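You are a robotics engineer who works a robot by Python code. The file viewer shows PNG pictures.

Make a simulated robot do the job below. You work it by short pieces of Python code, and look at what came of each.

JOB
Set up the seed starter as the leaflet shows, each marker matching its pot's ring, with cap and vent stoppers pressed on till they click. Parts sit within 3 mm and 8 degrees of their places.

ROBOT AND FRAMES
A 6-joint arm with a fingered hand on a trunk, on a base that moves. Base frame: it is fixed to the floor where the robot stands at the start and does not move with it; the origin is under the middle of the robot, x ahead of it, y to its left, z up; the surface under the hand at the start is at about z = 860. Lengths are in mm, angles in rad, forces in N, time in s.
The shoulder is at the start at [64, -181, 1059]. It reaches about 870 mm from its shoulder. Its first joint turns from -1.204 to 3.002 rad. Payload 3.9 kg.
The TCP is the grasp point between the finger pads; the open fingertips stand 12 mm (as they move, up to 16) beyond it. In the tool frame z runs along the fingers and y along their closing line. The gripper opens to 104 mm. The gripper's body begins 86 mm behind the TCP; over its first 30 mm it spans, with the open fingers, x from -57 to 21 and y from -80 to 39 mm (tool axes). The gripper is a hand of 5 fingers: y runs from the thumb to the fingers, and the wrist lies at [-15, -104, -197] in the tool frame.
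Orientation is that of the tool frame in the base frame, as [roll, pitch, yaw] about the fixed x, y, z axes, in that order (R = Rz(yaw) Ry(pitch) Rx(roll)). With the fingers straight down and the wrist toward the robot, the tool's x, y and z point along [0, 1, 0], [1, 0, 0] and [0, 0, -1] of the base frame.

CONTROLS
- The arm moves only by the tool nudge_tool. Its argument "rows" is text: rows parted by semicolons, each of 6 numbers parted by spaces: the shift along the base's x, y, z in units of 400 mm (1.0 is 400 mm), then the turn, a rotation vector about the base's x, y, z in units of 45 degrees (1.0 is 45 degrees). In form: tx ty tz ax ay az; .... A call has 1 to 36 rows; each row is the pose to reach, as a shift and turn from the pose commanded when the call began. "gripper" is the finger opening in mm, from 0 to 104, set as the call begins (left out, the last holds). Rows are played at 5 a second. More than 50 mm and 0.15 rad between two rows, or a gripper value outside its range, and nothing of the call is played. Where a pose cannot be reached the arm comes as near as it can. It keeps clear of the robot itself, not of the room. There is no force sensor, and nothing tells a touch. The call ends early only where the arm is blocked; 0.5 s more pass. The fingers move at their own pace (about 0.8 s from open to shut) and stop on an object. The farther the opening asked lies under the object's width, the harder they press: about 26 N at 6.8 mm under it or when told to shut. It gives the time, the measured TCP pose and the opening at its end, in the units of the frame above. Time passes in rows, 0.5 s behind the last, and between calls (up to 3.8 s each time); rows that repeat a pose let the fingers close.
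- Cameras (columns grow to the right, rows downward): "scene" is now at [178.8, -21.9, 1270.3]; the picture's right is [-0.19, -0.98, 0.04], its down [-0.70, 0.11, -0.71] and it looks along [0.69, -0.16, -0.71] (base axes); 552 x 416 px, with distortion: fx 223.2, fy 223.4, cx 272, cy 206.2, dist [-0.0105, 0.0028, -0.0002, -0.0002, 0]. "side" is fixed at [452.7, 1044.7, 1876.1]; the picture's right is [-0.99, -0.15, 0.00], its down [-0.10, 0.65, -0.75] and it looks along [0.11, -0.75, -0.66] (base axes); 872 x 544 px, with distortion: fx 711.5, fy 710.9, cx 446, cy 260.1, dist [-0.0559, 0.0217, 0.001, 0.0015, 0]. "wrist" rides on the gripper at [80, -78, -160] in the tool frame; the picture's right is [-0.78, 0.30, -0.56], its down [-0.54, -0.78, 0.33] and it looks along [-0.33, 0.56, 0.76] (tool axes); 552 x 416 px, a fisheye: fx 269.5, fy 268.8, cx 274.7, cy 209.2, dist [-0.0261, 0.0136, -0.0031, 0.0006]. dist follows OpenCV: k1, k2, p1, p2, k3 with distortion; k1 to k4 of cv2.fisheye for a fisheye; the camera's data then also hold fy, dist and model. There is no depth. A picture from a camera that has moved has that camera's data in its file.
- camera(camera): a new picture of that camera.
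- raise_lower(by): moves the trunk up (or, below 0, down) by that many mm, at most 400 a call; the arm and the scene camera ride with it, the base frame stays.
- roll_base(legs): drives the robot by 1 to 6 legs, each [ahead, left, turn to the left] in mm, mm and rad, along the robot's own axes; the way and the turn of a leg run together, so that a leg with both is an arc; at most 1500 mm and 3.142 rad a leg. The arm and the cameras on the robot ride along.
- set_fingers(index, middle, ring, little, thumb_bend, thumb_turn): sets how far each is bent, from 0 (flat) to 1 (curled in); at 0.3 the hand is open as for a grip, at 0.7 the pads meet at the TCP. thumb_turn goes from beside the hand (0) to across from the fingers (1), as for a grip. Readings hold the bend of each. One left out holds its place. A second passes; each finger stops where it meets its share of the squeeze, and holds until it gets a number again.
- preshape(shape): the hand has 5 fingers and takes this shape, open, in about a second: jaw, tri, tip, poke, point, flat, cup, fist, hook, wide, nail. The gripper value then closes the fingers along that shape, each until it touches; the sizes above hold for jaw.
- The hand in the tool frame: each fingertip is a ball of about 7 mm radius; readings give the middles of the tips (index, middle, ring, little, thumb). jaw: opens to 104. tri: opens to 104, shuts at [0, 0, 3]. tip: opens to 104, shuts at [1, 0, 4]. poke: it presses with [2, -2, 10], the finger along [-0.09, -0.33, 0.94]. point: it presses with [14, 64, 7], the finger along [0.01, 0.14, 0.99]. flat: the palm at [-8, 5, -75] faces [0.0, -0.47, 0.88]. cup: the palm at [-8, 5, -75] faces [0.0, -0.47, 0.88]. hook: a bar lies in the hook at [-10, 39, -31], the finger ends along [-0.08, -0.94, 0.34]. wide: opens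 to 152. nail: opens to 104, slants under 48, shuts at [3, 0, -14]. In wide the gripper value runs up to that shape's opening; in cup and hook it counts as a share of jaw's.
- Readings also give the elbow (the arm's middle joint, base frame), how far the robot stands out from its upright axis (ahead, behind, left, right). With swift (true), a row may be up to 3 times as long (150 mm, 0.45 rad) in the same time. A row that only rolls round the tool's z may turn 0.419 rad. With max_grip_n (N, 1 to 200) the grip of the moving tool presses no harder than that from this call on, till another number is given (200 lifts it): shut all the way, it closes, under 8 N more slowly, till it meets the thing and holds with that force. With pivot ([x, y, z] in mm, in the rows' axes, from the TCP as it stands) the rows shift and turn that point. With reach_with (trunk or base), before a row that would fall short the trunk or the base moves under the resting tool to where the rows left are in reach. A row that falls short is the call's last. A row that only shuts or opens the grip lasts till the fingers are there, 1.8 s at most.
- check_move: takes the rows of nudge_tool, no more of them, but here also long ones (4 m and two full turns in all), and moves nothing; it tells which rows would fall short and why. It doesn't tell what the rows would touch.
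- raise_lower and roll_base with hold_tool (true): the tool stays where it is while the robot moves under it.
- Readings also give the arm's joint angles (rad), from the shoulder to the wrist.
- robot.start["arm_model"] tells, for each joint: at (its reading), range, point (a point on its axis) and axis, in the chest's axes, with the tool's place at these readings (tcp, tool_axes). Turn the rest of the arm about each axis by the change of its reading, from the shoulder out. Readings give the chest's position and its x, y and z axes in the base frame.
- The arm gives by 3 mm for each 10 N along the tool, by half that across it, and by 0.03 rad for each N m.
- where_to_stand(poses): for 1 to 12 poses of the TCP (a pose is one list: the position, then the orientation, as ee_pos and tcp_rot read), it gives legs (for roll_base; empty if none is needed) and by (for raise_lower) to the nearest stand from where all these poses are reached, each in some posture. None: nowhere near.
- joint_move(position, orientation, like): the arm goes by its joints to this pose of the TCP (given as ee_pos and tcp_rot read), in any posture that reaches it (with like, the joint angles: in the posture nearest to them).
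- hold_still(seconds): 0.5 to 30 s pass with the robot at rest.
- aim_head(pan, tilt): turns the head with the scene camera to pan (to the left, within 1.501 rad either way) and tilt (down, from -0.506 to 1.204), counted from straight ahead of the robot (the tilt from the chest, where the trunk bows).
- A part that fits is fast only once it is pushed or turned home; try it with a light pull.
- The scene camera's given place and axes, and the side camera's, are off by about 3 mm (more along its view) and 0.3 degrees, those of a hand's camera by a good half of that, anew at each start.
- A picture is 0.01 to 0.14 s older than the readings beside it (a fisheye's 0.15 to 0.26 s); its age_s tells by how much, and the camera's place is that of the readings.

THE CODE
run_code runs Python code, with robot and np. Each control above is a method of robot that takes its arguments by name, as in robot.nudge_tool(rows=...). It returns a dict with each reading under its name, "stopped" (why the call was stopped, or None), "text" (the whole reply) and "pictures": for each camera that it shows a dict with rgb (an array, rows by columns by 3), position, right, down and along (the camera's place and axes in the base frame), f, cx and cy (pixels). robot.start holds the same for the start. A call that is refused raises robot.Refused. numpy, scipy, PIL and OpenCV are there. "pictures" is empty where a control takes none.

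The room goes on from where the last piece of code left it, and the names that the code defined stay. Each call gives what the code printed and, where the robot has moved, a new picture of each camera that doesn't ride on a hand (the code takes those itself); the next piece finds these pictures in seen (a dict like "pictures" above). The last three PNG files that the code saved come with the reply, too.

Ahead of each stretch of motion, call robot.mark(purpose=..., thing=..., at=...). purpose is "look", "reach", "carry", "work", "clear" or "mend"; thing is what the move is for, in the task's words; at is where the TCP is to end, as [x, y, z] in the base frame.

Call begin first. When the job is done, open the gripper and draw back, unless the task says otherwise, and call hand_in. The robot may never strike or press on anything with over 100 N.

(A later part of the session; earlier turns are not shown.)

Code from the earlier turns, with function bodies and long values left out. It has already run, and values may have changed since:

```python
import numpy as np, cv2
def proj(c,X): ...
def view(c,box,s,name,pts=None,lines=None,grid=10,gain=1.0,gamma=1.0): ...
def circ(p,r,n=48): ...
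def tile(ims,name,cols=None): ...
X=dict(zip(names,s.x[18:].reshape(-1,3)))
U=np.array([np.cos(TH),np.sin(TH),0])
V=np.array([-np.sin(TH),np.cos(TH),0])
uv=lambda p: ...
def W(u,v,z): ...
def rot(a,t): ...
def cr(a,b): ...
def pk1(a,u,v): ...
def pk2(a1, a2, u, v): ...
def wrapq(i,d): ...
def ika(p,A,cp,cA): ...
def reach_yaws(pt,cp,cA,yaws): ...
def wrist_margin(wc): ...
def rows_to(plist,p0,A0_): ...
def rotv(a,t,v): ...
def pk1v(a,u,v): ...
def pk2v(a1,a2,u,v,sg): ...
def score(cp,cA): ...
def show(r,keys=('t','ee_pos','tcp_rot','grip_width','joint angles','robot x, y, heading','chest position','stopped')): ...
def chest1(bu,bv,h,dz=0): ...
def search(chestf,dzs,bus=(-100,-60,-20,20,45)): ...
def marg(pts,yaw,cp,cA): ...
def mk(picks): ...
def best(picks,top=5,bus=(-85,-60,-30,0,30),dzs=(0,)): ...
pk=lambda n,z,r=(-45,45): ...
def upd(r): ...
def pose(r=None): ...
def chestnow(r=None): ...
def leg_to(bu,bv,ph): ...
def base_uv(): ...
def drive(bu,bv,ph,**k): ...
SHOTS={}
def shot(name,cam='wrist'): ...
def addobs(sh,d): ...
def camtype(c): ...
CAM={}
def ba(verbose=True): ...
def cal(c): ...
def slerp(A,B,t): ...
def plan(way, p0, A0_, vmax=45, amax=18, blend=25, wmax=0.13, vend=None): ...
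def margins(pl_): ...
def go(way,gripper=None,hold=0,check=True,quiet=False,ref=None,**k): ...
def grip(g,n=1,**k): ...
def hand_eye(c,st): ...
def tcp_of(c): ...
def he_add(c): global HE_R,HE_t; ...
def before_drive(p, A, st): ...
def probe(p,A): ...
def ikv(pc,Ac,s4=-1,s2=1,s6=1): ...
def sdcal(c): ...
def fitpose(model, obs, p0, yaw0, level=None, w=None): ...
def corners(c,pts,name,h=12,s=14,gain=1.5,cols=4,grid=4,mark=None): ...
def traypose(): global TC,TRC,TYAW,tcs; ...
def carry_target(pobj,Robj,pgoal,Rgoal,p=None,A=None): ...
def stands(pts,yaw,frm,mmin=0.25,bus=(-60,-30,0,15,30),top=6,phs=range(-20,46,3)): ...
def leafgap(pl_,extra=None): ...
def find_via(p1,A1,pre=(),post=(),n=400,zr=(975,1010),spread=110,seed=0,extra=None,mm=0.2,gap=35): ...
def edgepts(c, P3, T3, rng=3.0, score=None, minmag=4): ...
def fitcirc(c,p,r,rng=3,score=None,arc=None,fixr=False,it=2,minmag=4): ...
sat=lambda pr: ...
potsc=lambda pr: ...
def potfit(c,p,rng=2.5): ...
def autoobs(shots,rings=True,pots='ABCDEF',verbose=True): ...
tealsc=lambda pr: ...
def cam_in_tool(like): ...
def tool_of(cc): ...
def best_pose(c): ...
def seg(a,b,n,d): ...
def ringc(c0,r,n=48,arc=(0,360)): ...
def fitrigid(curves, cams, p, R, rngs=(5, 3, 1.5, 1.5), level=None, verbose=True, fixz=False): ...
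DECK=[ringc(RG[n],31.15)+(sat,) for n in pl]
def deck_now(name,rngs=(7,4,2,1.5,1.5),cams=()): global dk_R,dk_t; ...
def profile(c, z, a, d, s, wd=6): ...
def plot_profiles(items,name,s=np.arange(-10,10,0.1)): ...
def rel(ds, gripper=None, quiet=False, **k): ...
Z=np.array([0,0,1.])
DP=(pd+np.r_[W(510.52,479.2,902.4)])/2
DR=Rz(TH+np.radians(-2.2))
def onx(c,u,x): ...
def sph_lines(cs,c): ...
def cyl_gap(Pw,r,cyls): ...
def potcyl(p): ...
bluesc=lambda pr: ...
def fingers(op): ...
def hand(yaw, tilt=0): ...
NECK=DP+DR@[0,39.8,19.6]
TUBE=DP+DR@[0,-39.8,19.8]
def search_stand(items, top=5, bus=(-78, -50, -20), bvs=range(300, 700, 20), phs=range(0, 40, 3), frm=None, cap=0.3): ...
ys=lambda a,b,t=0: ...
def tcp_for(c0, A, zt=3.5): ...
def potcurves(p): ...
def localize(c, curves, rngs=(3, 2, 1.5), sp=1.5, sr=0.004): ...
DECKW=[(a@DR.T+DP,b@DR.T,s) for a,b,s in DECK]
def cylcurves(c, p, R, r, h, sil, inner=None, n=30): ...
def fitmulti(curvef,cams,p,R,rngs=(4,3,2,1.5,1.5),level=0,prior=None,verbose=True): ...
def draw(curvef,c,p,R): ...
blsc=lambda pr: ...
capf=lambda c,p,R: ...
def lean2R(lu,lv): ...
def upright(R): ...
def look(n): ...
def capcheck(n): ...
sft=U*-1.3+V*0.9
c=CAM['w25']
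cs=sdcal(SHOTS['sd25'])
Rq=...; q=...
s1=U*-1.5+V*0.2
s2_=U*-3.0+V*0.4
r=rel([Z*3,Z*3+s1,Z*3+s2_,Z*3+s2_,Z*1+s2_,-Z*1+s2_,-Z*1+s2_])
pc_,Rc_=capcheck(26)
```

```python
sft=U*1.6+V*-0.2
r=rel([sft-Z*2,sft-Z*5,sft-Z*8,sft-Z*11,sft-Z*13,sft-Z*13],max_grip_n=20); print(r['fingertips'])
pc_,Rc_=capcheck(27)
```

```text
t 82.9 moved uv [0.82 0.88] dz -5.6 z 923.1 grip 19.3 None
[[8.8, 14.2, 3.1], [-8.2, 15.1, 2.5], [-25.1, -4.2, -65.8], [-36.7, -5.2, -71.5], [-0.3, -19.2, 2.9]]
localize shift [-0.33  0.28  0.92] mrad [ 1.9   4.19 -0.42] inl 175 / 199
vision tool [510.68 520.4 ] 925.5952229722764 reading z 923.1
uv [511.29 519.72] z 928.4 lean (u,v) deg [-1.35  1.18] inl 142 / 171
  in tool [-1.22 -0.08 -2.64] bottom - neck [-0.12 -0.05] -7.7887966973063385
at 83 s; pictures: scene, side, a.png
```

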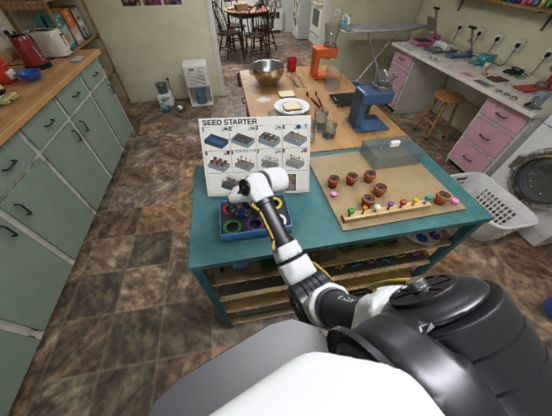

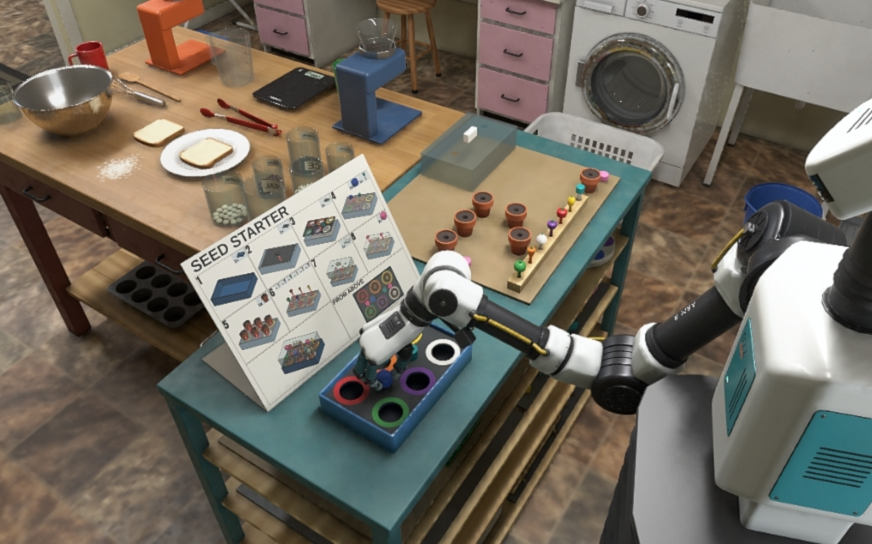

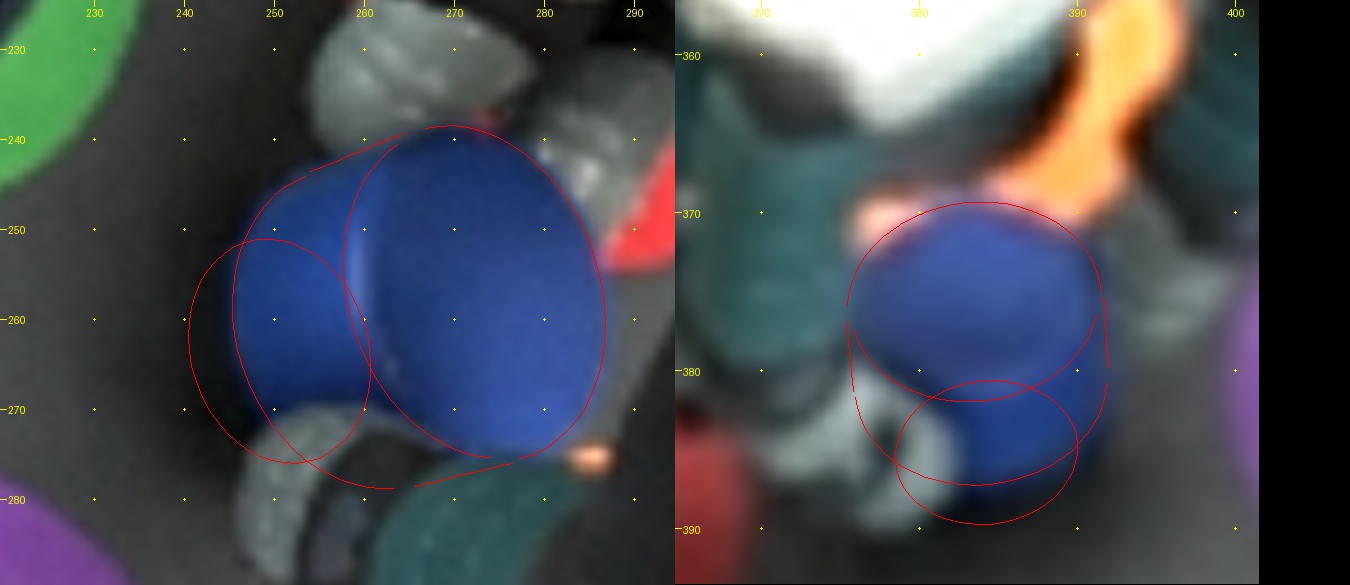

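```python
r=rel([-Z*2.5,-Z*5,-Z*5,-Z*5],max_grip_n=26); print(r['fingertips'])
pc_,Rc_=capcheck(28)
```

```text
t 83.8 moved uv [-0.41  0.48] dz -0.2 z 922.9 grip 19.2 None
[[9.4, 12.6, 2.6], [-8.8, 15.7, 1.5], [-25.1, -4.2, -65.8], [-36.7, -5.2, -71.5], [-0.1, -19.2, 1.6]]
localize shift [-1.27  0.21  0.02] mrad [2.76 7.2  1.27] inl 172 / 201
vision tool [510.3  520.81] 923.5029817389176 reading z 922.9
uv [509.53 520.2 ] z 928.0 lean (u,v) deg [-14.2    2.62] inl 106 / 155
  in tool [-0.26 -0.56 -4.6 ] bottom - neck [1.33 0.07] -7.648798720930131
at 84 s; pictures: scene, side, a.png
```

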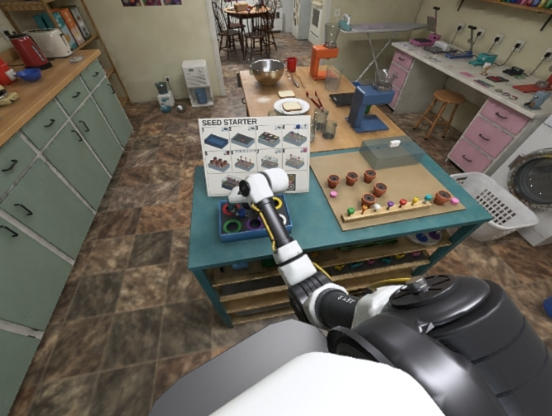

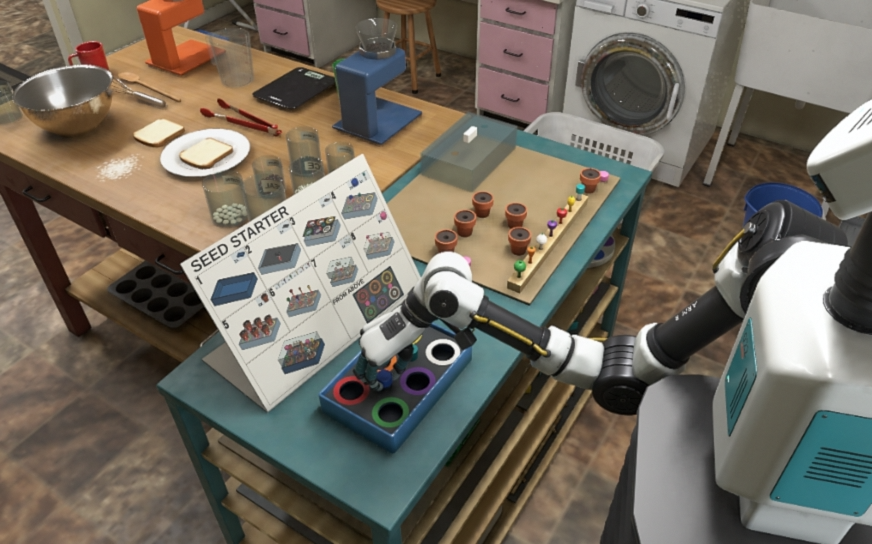

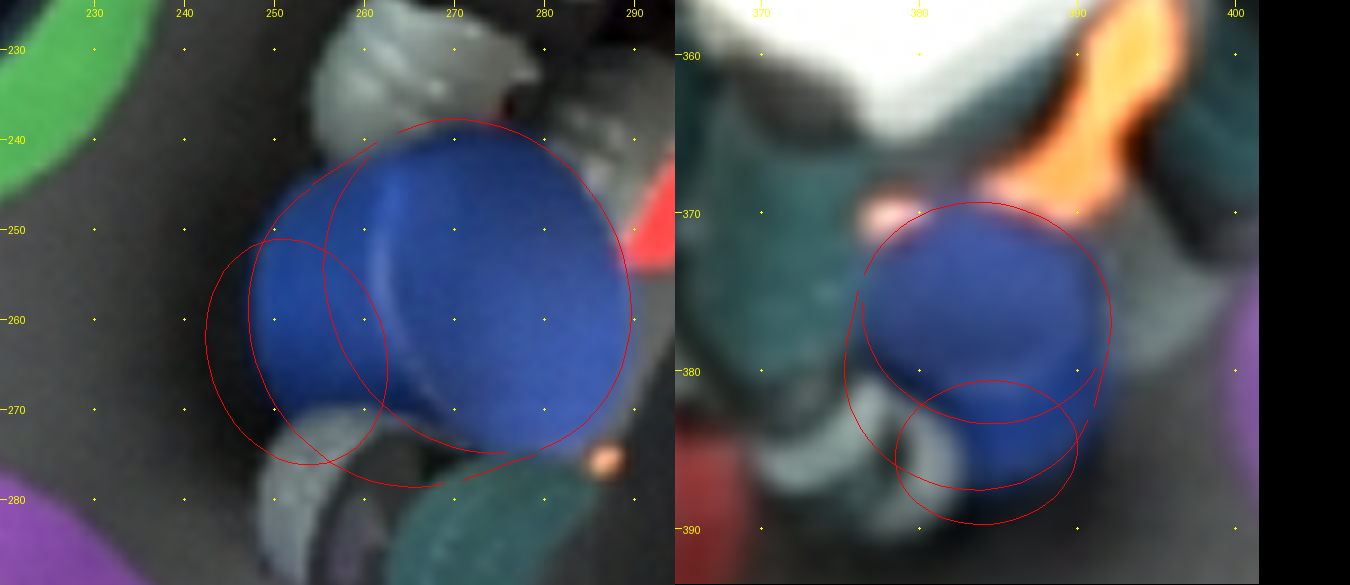

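```python
r=rel([Z*6,Z*12,Z*15,Z*17,Z*19,Z*19,Z*19],max_grip_n=12); print(r['fingertips'])
w,cs=look(29); c=cal(w)
for cams in ([c],[cs]): pd_,Rd_=fitrigid(DECK,cams,DP,DR,rngs=(4,2,1.5,1.5))
c2=localize(c,DECKW,rngs=(4,3,2,1.5),sp=5,sr=0.03)
q,Rq=fitmulti(capf,[c2],NECK+Z*6.5,np.eye(3),level=60,rngs=(2.5,2,1.5),prior=lambda p,R:(p[:2]-NECK[:2])*3); print('cap top above the neck, in the deck frame',q[2]-NECK[2])
tile([view(c2,(220,225,295,290),9,None,gain=1.8,lines=draw(capf,c2,NECK+Z*6.5,np.eye(3))+[circ(NECK-Z*19.6,10)]),view(cs,(365,357,402,394),15.8,None,gain=1.8,lines=draw(capf,cs,NECK+Z*6.5,np.eye(3)))],'a.png',2)
tile([view(sdcal(SHOTS[n]),(315,365,420,445),6,None,gain=1.3,grid=0) for n in ('sd28','sd29')],'b.png')
```

```text
t 85.4 moved uv [ 0.04 -0.09] dz 4.5 z 927.4 grip 18.5 None
[[9.0, 15.5, 4.4], [-9.1, 16.1, 2.8], [-25.1, -4.2, -65.8], [-36.7, -5.2, -71.5], [-0.5, -18.7, 2.4]]
uv [509.35 480.48] z 903.8 lean to (u,v) deg [-1.14  0.23] yaw -2.11 inliers 173 of 196
uv [510.27 479.27] z 903.9 lean to (u,v) deg [-1.16  0.07] yaw -2.29 inliers 188 of 212
localize shift [ 3.36 -2.79  0.96] mrad [ -0.44 -17.55   9.82] inl 177 / 202
uv [511.62 519.51] z 928.1 lean (u,v) deg [-2.84 -1.16] inl 66 / 89
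cap top above the neck, in the deck frame 6.2594770744369725
at 85 s; pictures: scene, side, a.png, b.png
```

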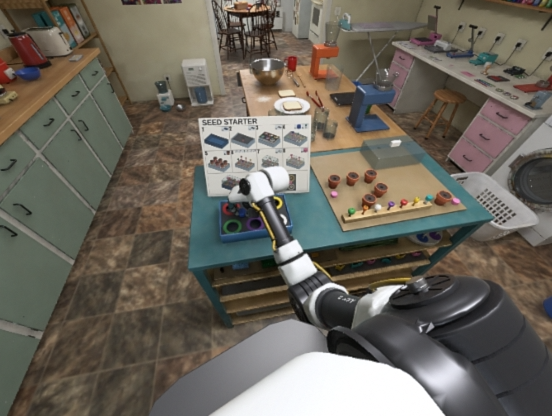

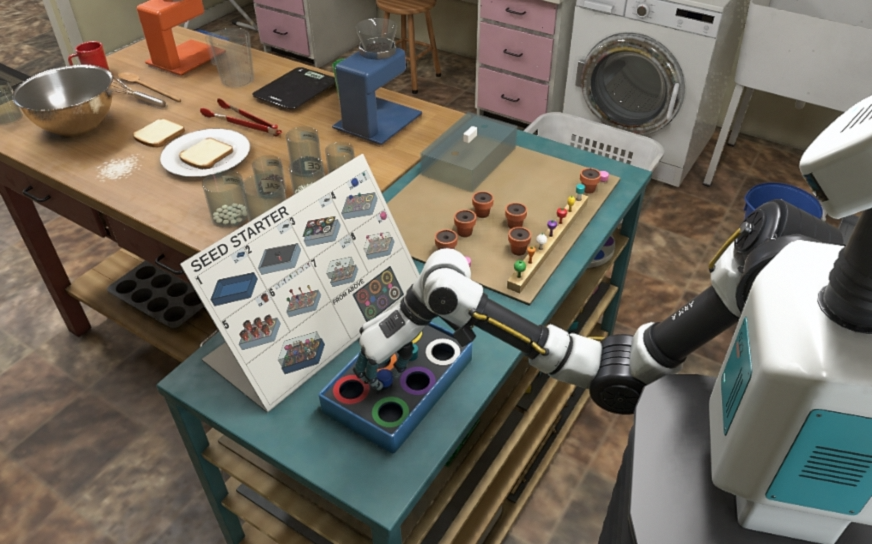

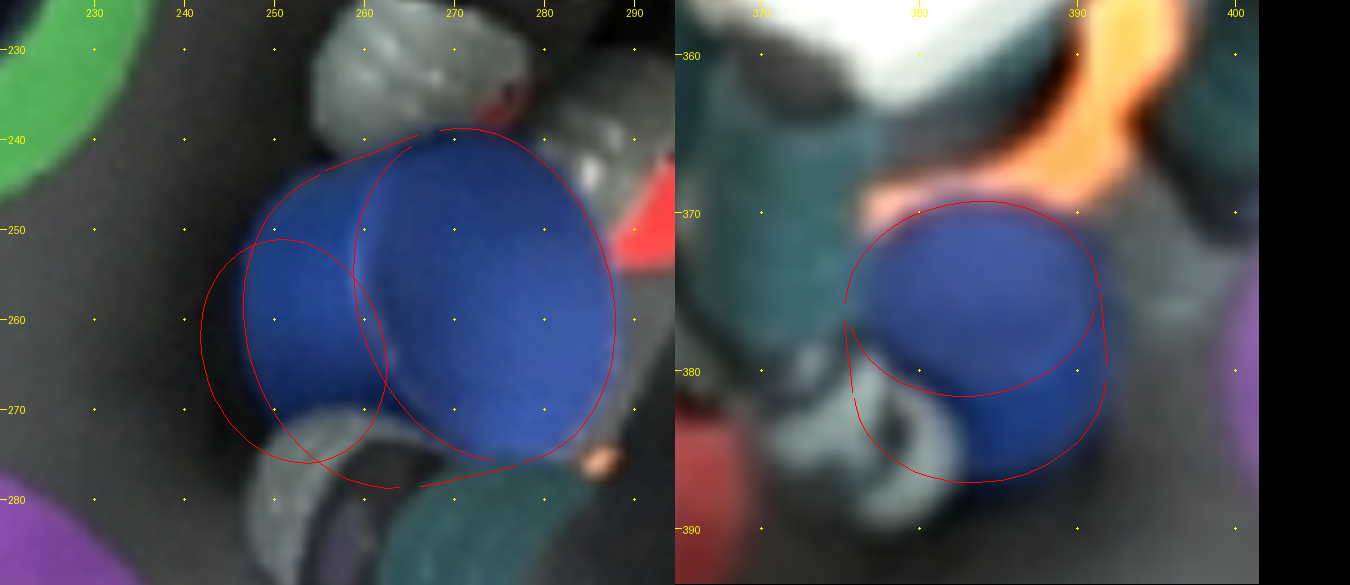

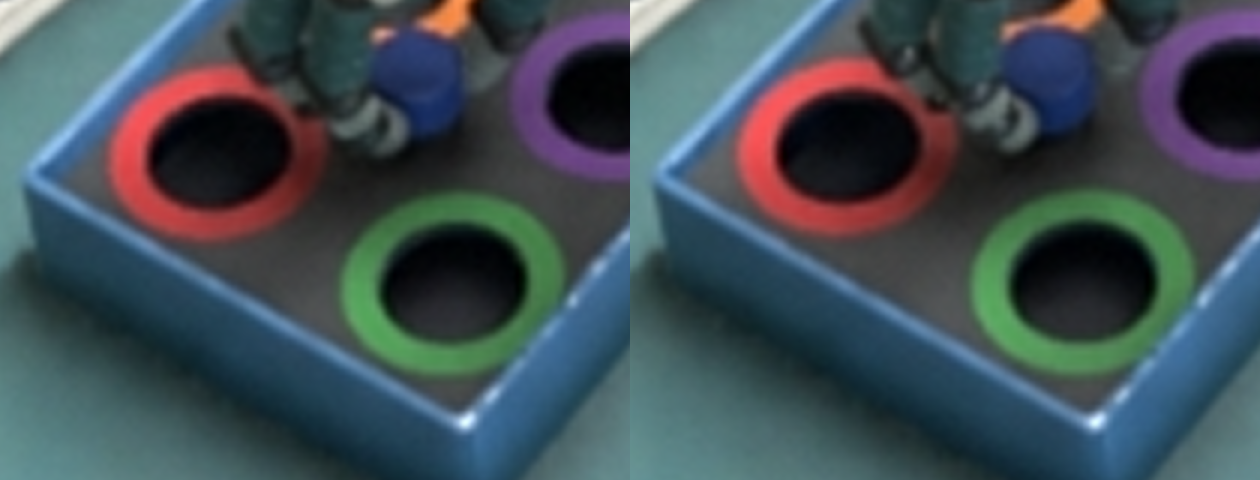

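```python
sft=U*1.0
r=rel([sft+Z*1.5,sft+Z*3,sft+Z*3,sft+Z*3]); print(r['fingertips'])
w,cs=look(30); c=cal(w)
for cams in ([c],[cs]): pd_,Rd_=fitrigid(DECK,cams,DP+Z*3,DR,rngs=(4,2,1.5,1.5))
c2=localize(c,DECKW,rngs=(6,4,3,2,1.5),sp=6,sr=0.04)
q,Rq=fitmulti(capf,[c2],NECK+Z*6.5,np.eye(3),level=60,rngs=(2.5,2,1.5),prior=lambda p,R:(p[:2]-NECK[:2])*3); print('cap top above the neck, in the deck frame',q[2]-NECK[2])
tile([view(c2,(220,225,295,290),9,None,gain=1.8,lines=draw(capf,c2,NECK+Z*6.5,np.eye(3))+[circ(NECK-Z*19.6,10)])],'a.png',1)
```

```text
t 86.3 moved uv [-0.62 -0.58] dz 2.0 z 929.4 grip 18.0 None
[[9.0, 13.8, 3.8], [-9.1, 16.1, 2.8], [-25.1, -4.2, -65.8], [-36.7, -5.2, -71.5], [-0.5, -20.7, 2.2]]
uv [509.05 479.41] z 905.5 lean to (u,v) deg [-2.26  0.1 ] yaw -2.27 inliers 169 of 201
uv [510.73 478.61] z 905.4 lean to (u,v) deg [-2.3   0.08] yaw -2.34 inliers 189 of 220
localize shift [ 7.16 -3.15  1.71] mrad [ -3.07 -37.26  12.43] inl 175 / 207
uv [509.87 519.45] z 930.3 lean (u,v) deg [-0.67  1.61] inl 69 / 95
cap top above the neck, in the deck frame 8.444939071299473
at 86 s; pictures: scene, side, a.png
```

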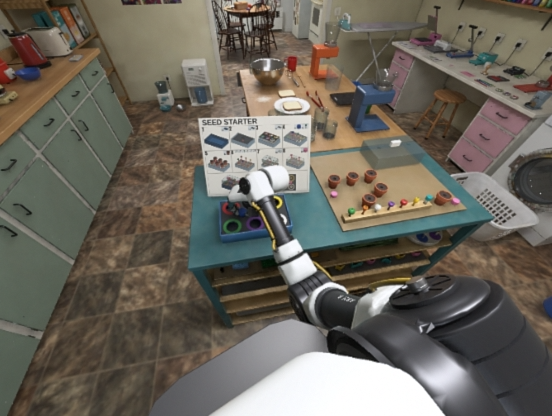

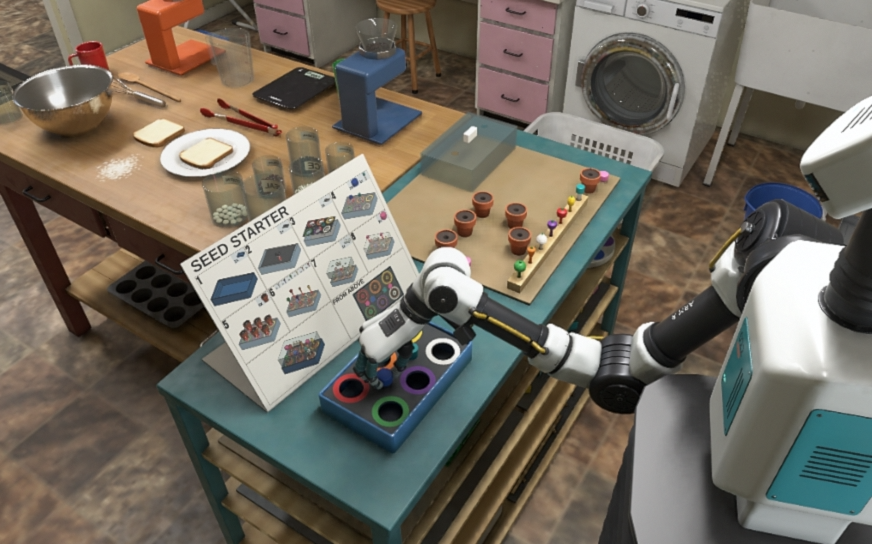

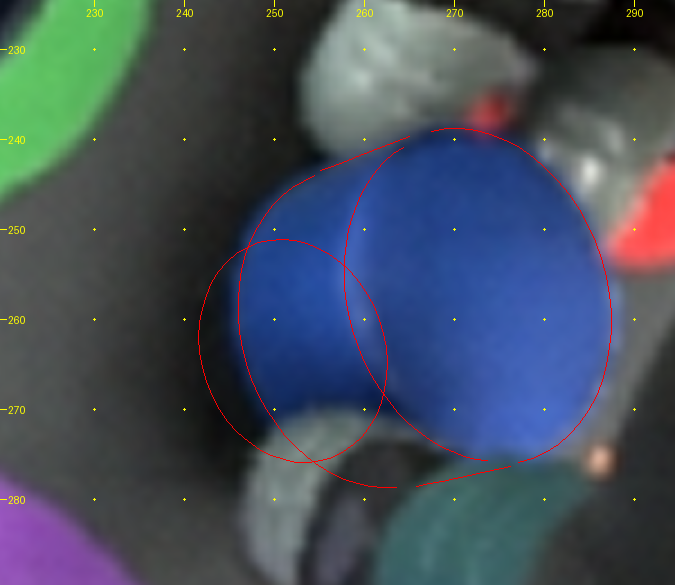

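```python
p,A=pose()
robot.mark(purpose='clear',thing='blue cap',at=[float(p[0]),float(p[1]),975])
rel([-Z*2.5,-Z*4.5]); grip(38)
cp,cA=chestnow()
print(uv(X['float']),X['float'])
for y in range(-60,20,10): print(y,marg([X['float']-Z*4,X['float']+Z*30,X['float']+Z*70],y,cp,cA)[1], marg([X['float']-Z*4],y,cp,cA)[0])
for y in range(0,70,10): print('tube',y,marg([TUBE+Z*10,TUBE+Z*70],y,cp,cA)[1])
c=cal('w2'); c1=cal('w1')
tile([view(c1,(100,360,150,410),10,None,lines=[circ(X['float'],10.5),circ(X['float']-Z*14,10.5)]),view(cal('sd0'),(565,178,595,208),16.6,None,lines=[circ(X['float'],10.5),circ(X['float']-Z*14,10.5),circ(X['float']-Z*38,5)]),
view(cal('sc0'),(395,248,425,278),16.6,None,lines=[circ(X['float'],10.5),circ(X['float']-Z*14,10.5),circ(X['float']-Z*38,5)])],'a.png')
```

```text
t 87.0 moved uv [ 0.88 -0.82] dz -2.2 z 927.2 grip 18.0 None
t 88.6 grip 36.9 tcp [669.8, 286.4, 925.3] tips [[8.2, 25.6, 3.7], [-8.9, 26.6, 4.3], [-24.5, -5.6, -57.3], [-35.6, -9.3, -62.0], [0.1, -26.6, 3.6]] None
[ 441.84 -175.16] [ 341.18 -330.91  925.87]
-60 [0.29 0.41 0.19] [[ 0.15  1.2  -0.    0.84  0.72 -0.97  0.85]]
-50 [0.28 0.4  0.02] [[ 0.1   1.22 -0.    0.83  0.88 -0.86  0.64]]
-40 [ 0.21  0.35 -0.02] [[ 0.12  1.23 -0.    0.76  1.05 -0.78  0.33]]
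-30 [0.04 0.24 0.15] [[ 0.27  1.2  -0.    0.59  1.21 -0.79 -0.1 ]]
-20 [-1.    0.01  0.21] [[ 0.48  1.21 -0.    0.37  1.32 -0.87 -0.56]]
-10 [-1. -1. -1.] [[ 0.41  1.29 -0.    0.37  1.54 -0.98 -0.8 ]]
0 [-1. -1. -1.] [[ 0.27  1.39 -0.    0.37  1.79 -1.12 -1.01]]
10 [-1. -1. -1.] [[-0.9   1.61 -0.    0.37  3.11 -1.13 -1.42]]
tube 0 [0.15 0.23]
tube 10 [0.21 0.29]
tube 20 [0.27 0.35]
tube 30 [0.31 0.39]
tube 40 [0.36 0.41]
tube 50 [0.39 0.4 ]
tube 60 [0.43 0.37]
at 89 s; pictures: scene, side, a.png
```

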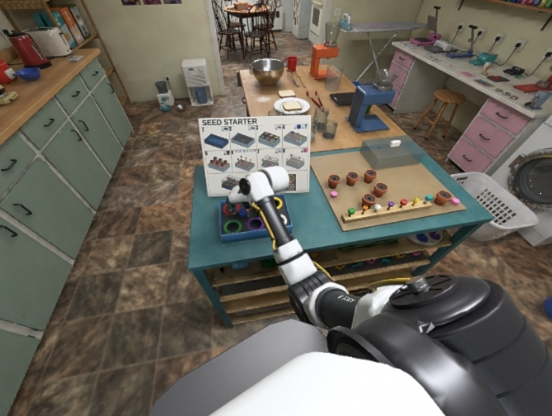

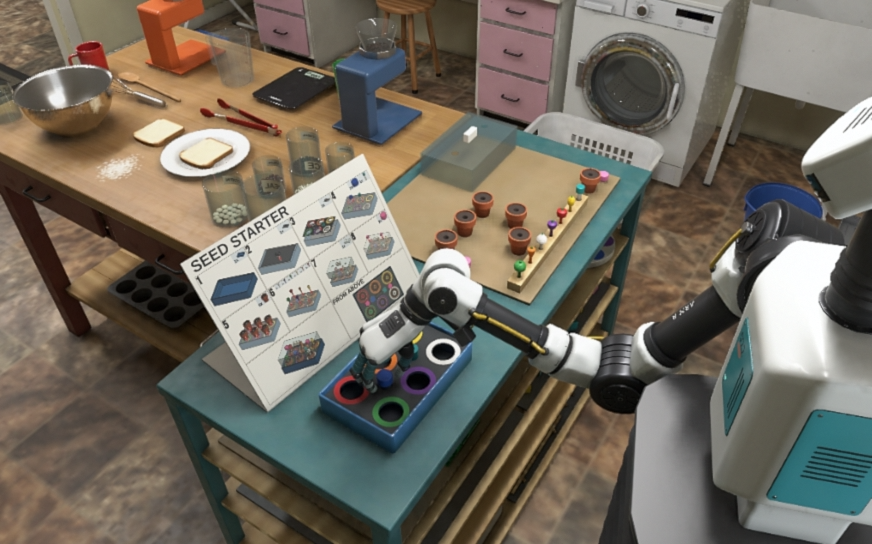

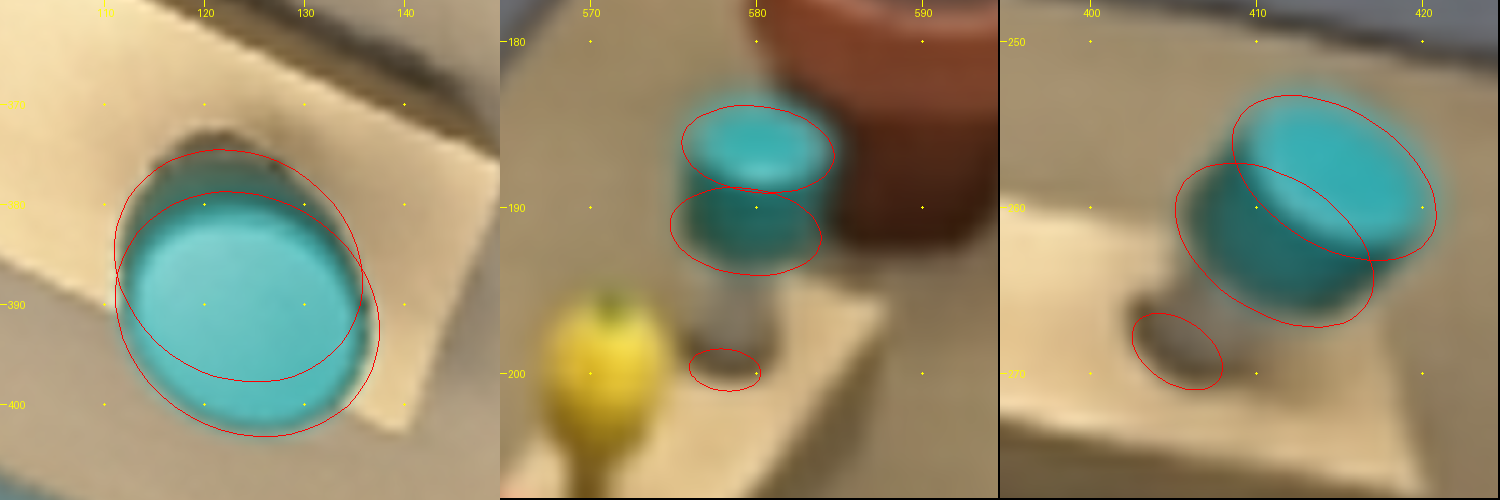

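```python
AF=hand(-55); flg=X['float']-Z*7
p,A=pose()
robot.mark(purpose='reach',thing='teal float',at=[float(v) for v in tcp_for(flg,AF)])
way=find_via(tcp_for(flg,AF)+Z*32,AF,pre=[(p+Z*38,A)],n=200,zr=(958,975),spread=110,mm=0.25)
r=go(way,gripper=34,blend=20,hold=1)
w=shot('w31'); he_add(w)
c=localize(cal(w),sum([potcurves(X['pot'+n]) for n in 'BCDEF'],[])); CAM['w31']=c
tlsc=lambda pr:0.5*(pr[...,1]+pr[...,2])-pr[...,0]
flf=lambda c,p,R:cylcurves(c,p,R,10.1,14,tlsc)
q,Rq=fitmulti(flf,[c,cal('w1'),cal('w0')],X['float'],np.eye(3),rngs=(3,2,1.5))
view(c,(0,0,552,416),2.2,'a.png',grid=50)
view(c,(200,220,290,300),10,'b.png',lines=draw(flf,c,q,Rq),gain=1.3)
```

```text
via [537.19 136.89] 960 yaw -34 min margin 0.19 leaf gap 80
t 94.7 rows 24 tcp [ 340.8 -330.3  954.8] err [-0.15  0.97  0.43] rot err mrad [-3.94  1.17  0.84] grip 32.5 stopped None
localize shift [-0.38  0.91 -1.7 ] mrad [ 2.09  6.33 -0.63] inl 241 / 281
uv [ 441.59 -174.95] z 926.0 lean (u,v) deg [-1.88  0.88] inl 228 / 307
at 95 s; pictures: scene, side, a.png, b.png
```

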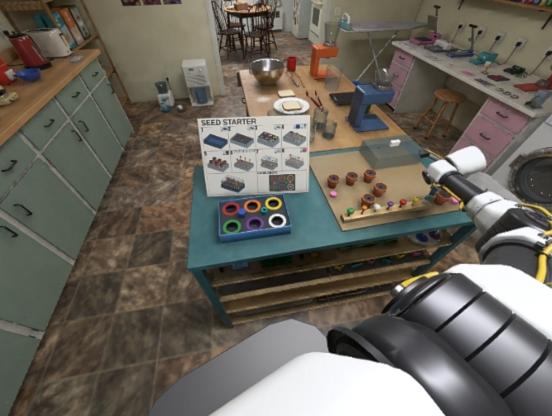

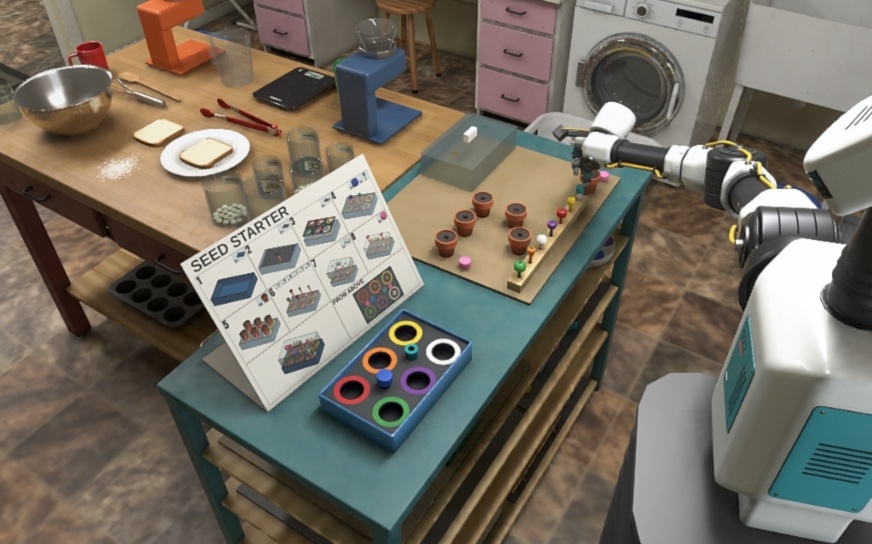

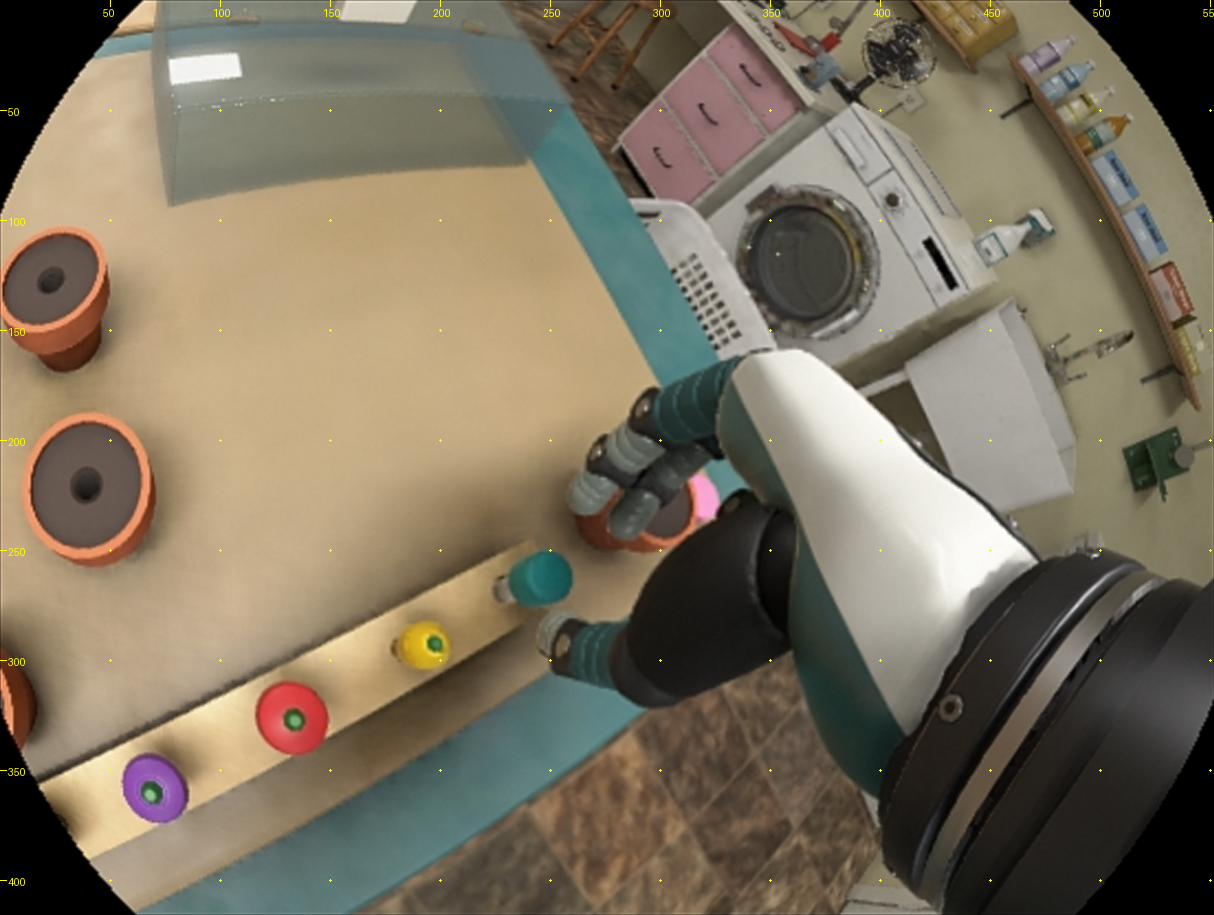

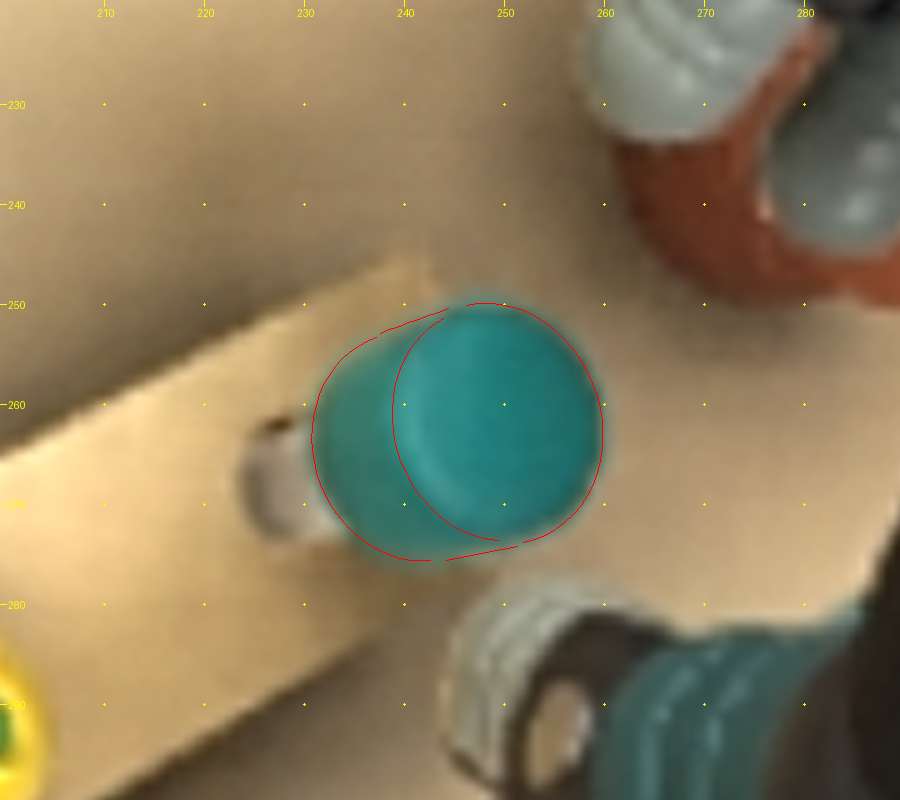

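```python
FL=q.copy(); flg=FL-Z*7.3; tg_=tcp_for(flg,AF)
r=go([(tg_+Z*14,AF),(tg_,AF)],ref=best_pose(c),amax=9,blend=4,vend=5,gripper=29)
grip(0,max_grip_n=9)
w=shot('w32'); he_add(w); c=localize(cal(w),sum([potcurves(X['pot'+n]) for n in 'BCDEF'],[])); CAM['w32']=c; pv,Av=tool_of(c)
q,Rq=fitmulti(flf,[c],FL,np.eye(3),rngs=(3,2,1.5),prior=lambda p,R:np.array([(p[2]-FL[2])*5])); print('in tool',Av.T@(q-pv))
fl_t=Av.T@(q-pv)
p,A=pose()
robot.mark(purpose='carry',thing='teal float',at=[float(v) for v in TUBE+Z*12])
r=go([(p+Z*30,A)],amax=7,vmax=14,hold=1); print(r['fingertips'])
w,cs=look(33); c2=cal(w); sc_=cal(shot('sc33','scene')); pv,Av=tool_of(c2)
q2,Rq2=fitmulti(flf,[c2],pv+Av@fl_t,Rq,rngs=(3,2,1.5)); print('in tool',Av.T@(q2-pv))
u,v=proj(cs,q2-Z*25)[0]; u2,v2=proj(sc_,q2-Z*25)[0]
tile([view(c,(220,225,300,305),7,None,lines=draw(flf,c,q,Rq),gain=1.3),view(c2,(220,225,300,305),7,None,lines=draw(flf,c2,q2,Rq2),gain=1.3),view(cs,(u-20,v-20,u+20,v+20),14,None,gain=1.3),view(sc_,(u2-14,v2-14,u2+14,v2+14),20,None,gain=1.3)],'a.png',2)
```

```text
t 95.7 rows 4 tcp [ 341.7 -331.7  923.9] err [ 0.91 -0.72  1.74] rot err mrad [ 7.3  -2.47  1.85] grip 28.8 stopped None
t 97.3 grip 14.5 tcp [341.4, -332.0, 924.3] tips [[8.9, 14.6, 3.5], [-8.3, 13.8, 2.2], [-25.0, -7.2, -60.3], [-35.6, -7.3, -65.5], [1.2, -13.8, 3.1]] None
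localize shift [ 1.26  1.02 -0.52] mrad [ 4.89  4.7  -0.34] inl 179 / 205
uv [ 443.85 -178.01] z 926.0 lean (u,v) deg [-4.03  0.96] inl 43 / 63
in tool [-0.86  1.51 -2.73]
t 98.6 rows 5 tcp [ 341.8 -331.1  954. ] err [ 0.4  0.9 -0.3] rot err mrad [-1.95 -0.44 -0.  ] grip 12.6 stopped None
[[8.7, 12.6, 4.0], [-9.5, 14.0, 4.0], [-25.2, -4.1, -64.5], [-36.8, -4.8, -69.4], [-0.5, -14.5, 3.1]]
uv [ 442.9 -178.5] z 955.9 lean (u,v) deg [2.37 2.23] inl 74 / 92
in tool [-0.2   2.39 -2.55]
at 99 s; pictures: scene, side, a.png
```

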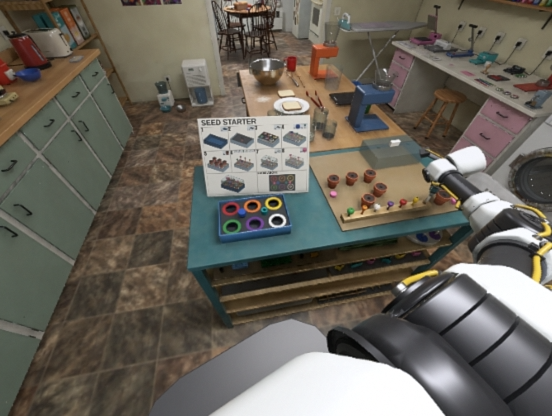

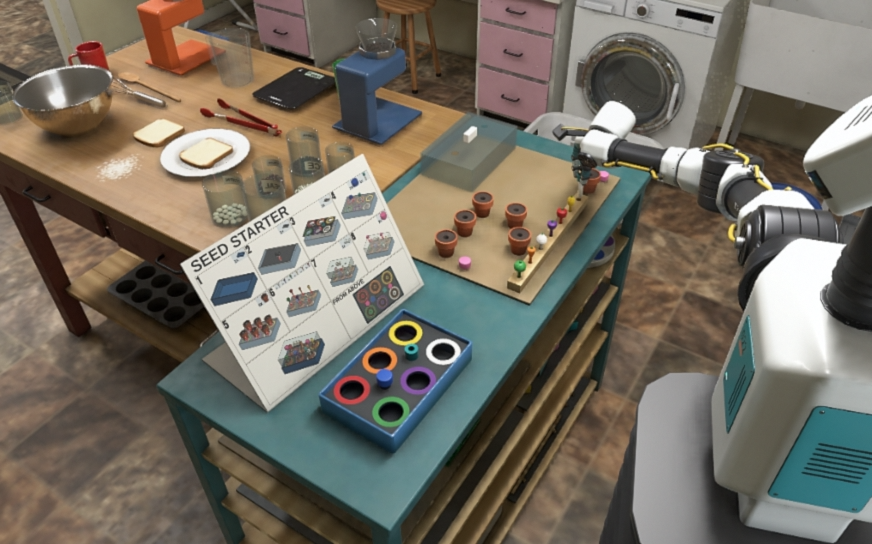

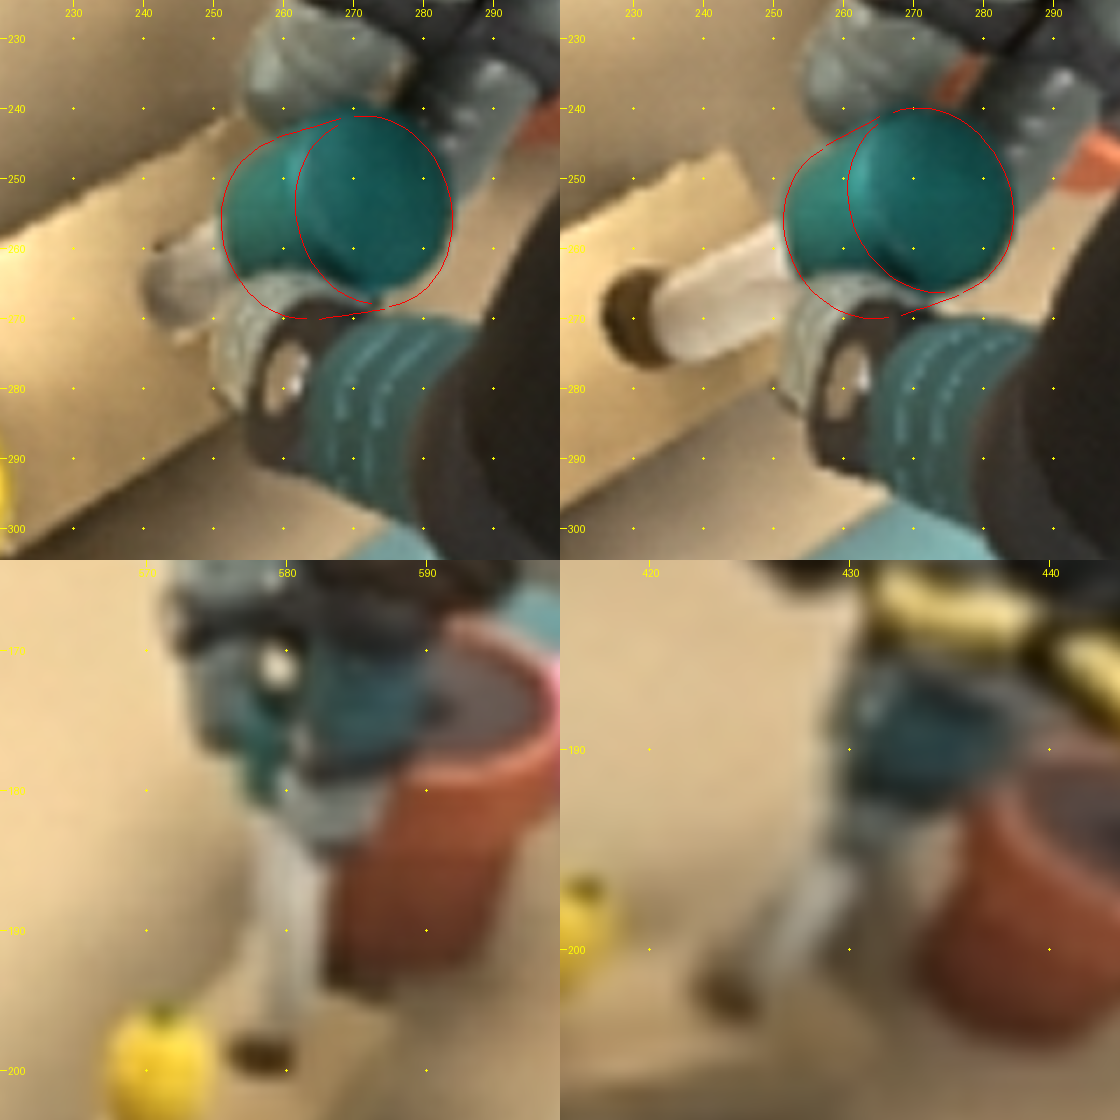

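```python
def stemcurves(c,p,R,r,z0,z1,sil,n=16):
    d=R.T@(c['position']-(p+R@[0,0,z1])); a=np.degrees(np.arctan2(d[1],d[0])); C=[ringc([0,0,z1],r,14,(a-75,a+75))+(sil,)]
    for s_ in (1,-1):
        D=np.array([np.cos(np.radians(a+s_*88)),np.sin(np.radians(a+s_*88)),0]); C.append(seg(D*r+[0,0,z0],D*r+[0,0,z1+1],n,D)+(sil,))
    return C
flf2=lambda c,p,R:flf(c,p,R)+stemcurves(c,p,R,4.9,-24 if c['model']=='fisheye' else -18,-56,None)
q2,Rq2=fitmulti(flf2,[c2,cs],q2,lean2R(4,-4),rngs=(4,3,2,1.5)); print('in tool',Av.T@(q2-pv), 'axis in tool',Av.T@Rq2[:,2])
tile([view(c2,(220,225,300,305),7,None,lines=draw(flf2,c2,q2,Rq2),gain=1.3),view(cs,(u-20,v-20,u+20,v+20),14,None,gain=1.3,lines=draw(flf2,cs,q2,Rq2))],'b.png',2)
fl_t=Av.T@(q2-pv); fl_R=Av.T@Rq2
def hand_for(obj_R,yaw):
    # hand orientation near 'yaw' that holds the part upright
    A=hand(yaw); R=A@obj_R; return upright(R)@obj_R.T
AT=hand_for(fl_R,40); tgt=TUBE+Z*(56+9)-AT@fl_t
p,A=pose()
way=find_via(tgt+Z*12,AT,pre=[(W(485,-160,986),A)],post=[(tgt,AT)],n=150,zr=(992,1002),spread=90,mm=0.2)
```

```text
uv [ 442.58 -182.48] z 952.1 lean (u,v) deg [ 2.36 -5.53] inl 139 / 220
in tool [-2.75  5.47  1.22] axis in tool [-0.02  0.1  -0.99]
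via [523.29  48.77] 1001 yaw -36 min margin 0.23 leaf gap 115
at 99 s; pictures: b.png
```

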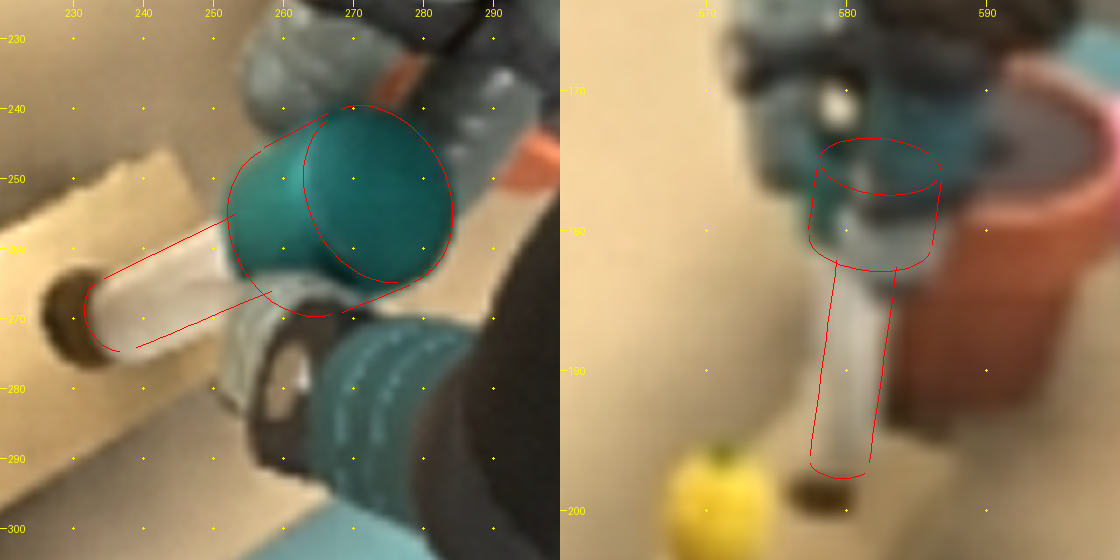

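```python
def toolz_prior(pv,Av,z,wt=4): return lambda p,R:np.array([((Av.T@(p-pv))[2]-z)*wt])
q2,Rq2=fitmulti(flf2,[c2],pv+Av@np.array([-0.3,2.2,-2.6]),Rq2,rngs=(3,2,1.5),prior=toolz_prior(pv,Av,-2.6,10)); print('in tool',Av.T@(q2-pv), 'axis in tool',Av.T@Rq2[:,2])
fl_t=Av.T@(q2-pv); fl_R=Av.T@Rq2
AT=hand_for(fl_R,40); tgt=TUBE+Z*(56+10)-AT@fl_t
way=way[:2]+[(tgt+Z*10,AT),(tgt,AT)]
r=go(way,blend=20,vend=8,hold=1); print(r['fingertips'])
w,cs=look(34); c=localize(cal(w),DECKW); CAM['w34']=c; pv,Av=tool_of(c); sc_=cal(shot('sc34','scene'))
for cams in ([c],[c,cs]):
    q,Rq=fitmulti(flf2,cams,pv+Av@fl_t,Av@fl_R,rngs=(3,2,1.5),prior=toolz_prior(pv,Av,-2.6,6)); print('  in tool',Av.T@(q-pv),'tip - tube',uv(q-Rq[:,2]*56-TUBE),(q-Rq[:,2]*56-TUBE)[2])
u,v=proj(cs,q-Z*40)[0]
tile([view(c,(205,225,300,305),7,None,lines=draw(flf2,c,q,Rq)+[circ(TUBE,5.9)],gain=1.3),view(cs,(u-20,v-20,u+20,v+20),14,None,gain=1.3,lines=draw(flf2,cs,q,Rq)+[circ(TUBE,5.9)]),view(c,(205,225,300,305),7,None,gain=1.3,grid=0),view(cs,(u-20,v-20,u+20,v+20),14,None,gain=1.3,grid=0)],'a.png',2)
fitrigid(DECK,[cs],DP,DR,rngs=(2,1.5,1.5))
```

```text
uv [ 442.67 -179.89] z 955.9 lean (u,v) deg [  1.88 -10.54] inl 86 / 127
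in tool [-1.19  3.39 -2.6 ] axis in tool [-0.08  0.17 -0.98]
t 103.2 rows 21 tcp [636.9 212.4 986. ] err [1.64 0.58 1.16] rot err mrad [ 9.96  1.7  -5.68] grip 13.5 stopped None
[[8.7, 12.6, 4.0], [-8.7, 12.4, 2.8], [-25.2, -4.1, -64.5], [-36.8, -4.8, -69.4], [0.1, -14.8, 2.1]]
localize shift [ 0.18 -0.08  1.11] mrad [-1.58  1.64  0.24] inl 246 / 265
uv [508.46 441.32] z 989.1 lean (u,v) deg [-3.1   0.39] inl 69 / 120
  in tool [-0.72  3.48 -2.61] tip - tube [2.81 1.01] 11.178077035434626
uv [506.79 441.37] z 991.0 lean (u,v) deg [-3.38  0.28] inl 143 / 226
  in tool [ 0.25  2.54 -4.67] tip - tube [1.42 1.16] 12.998966874645134
uv [510.71 477.57] z 901.4 lean to (u,v) deg [0.14 0.13] yaw -2.29 inliers 245 of 260
at 103 s; pictures: scene, side, a.png
```

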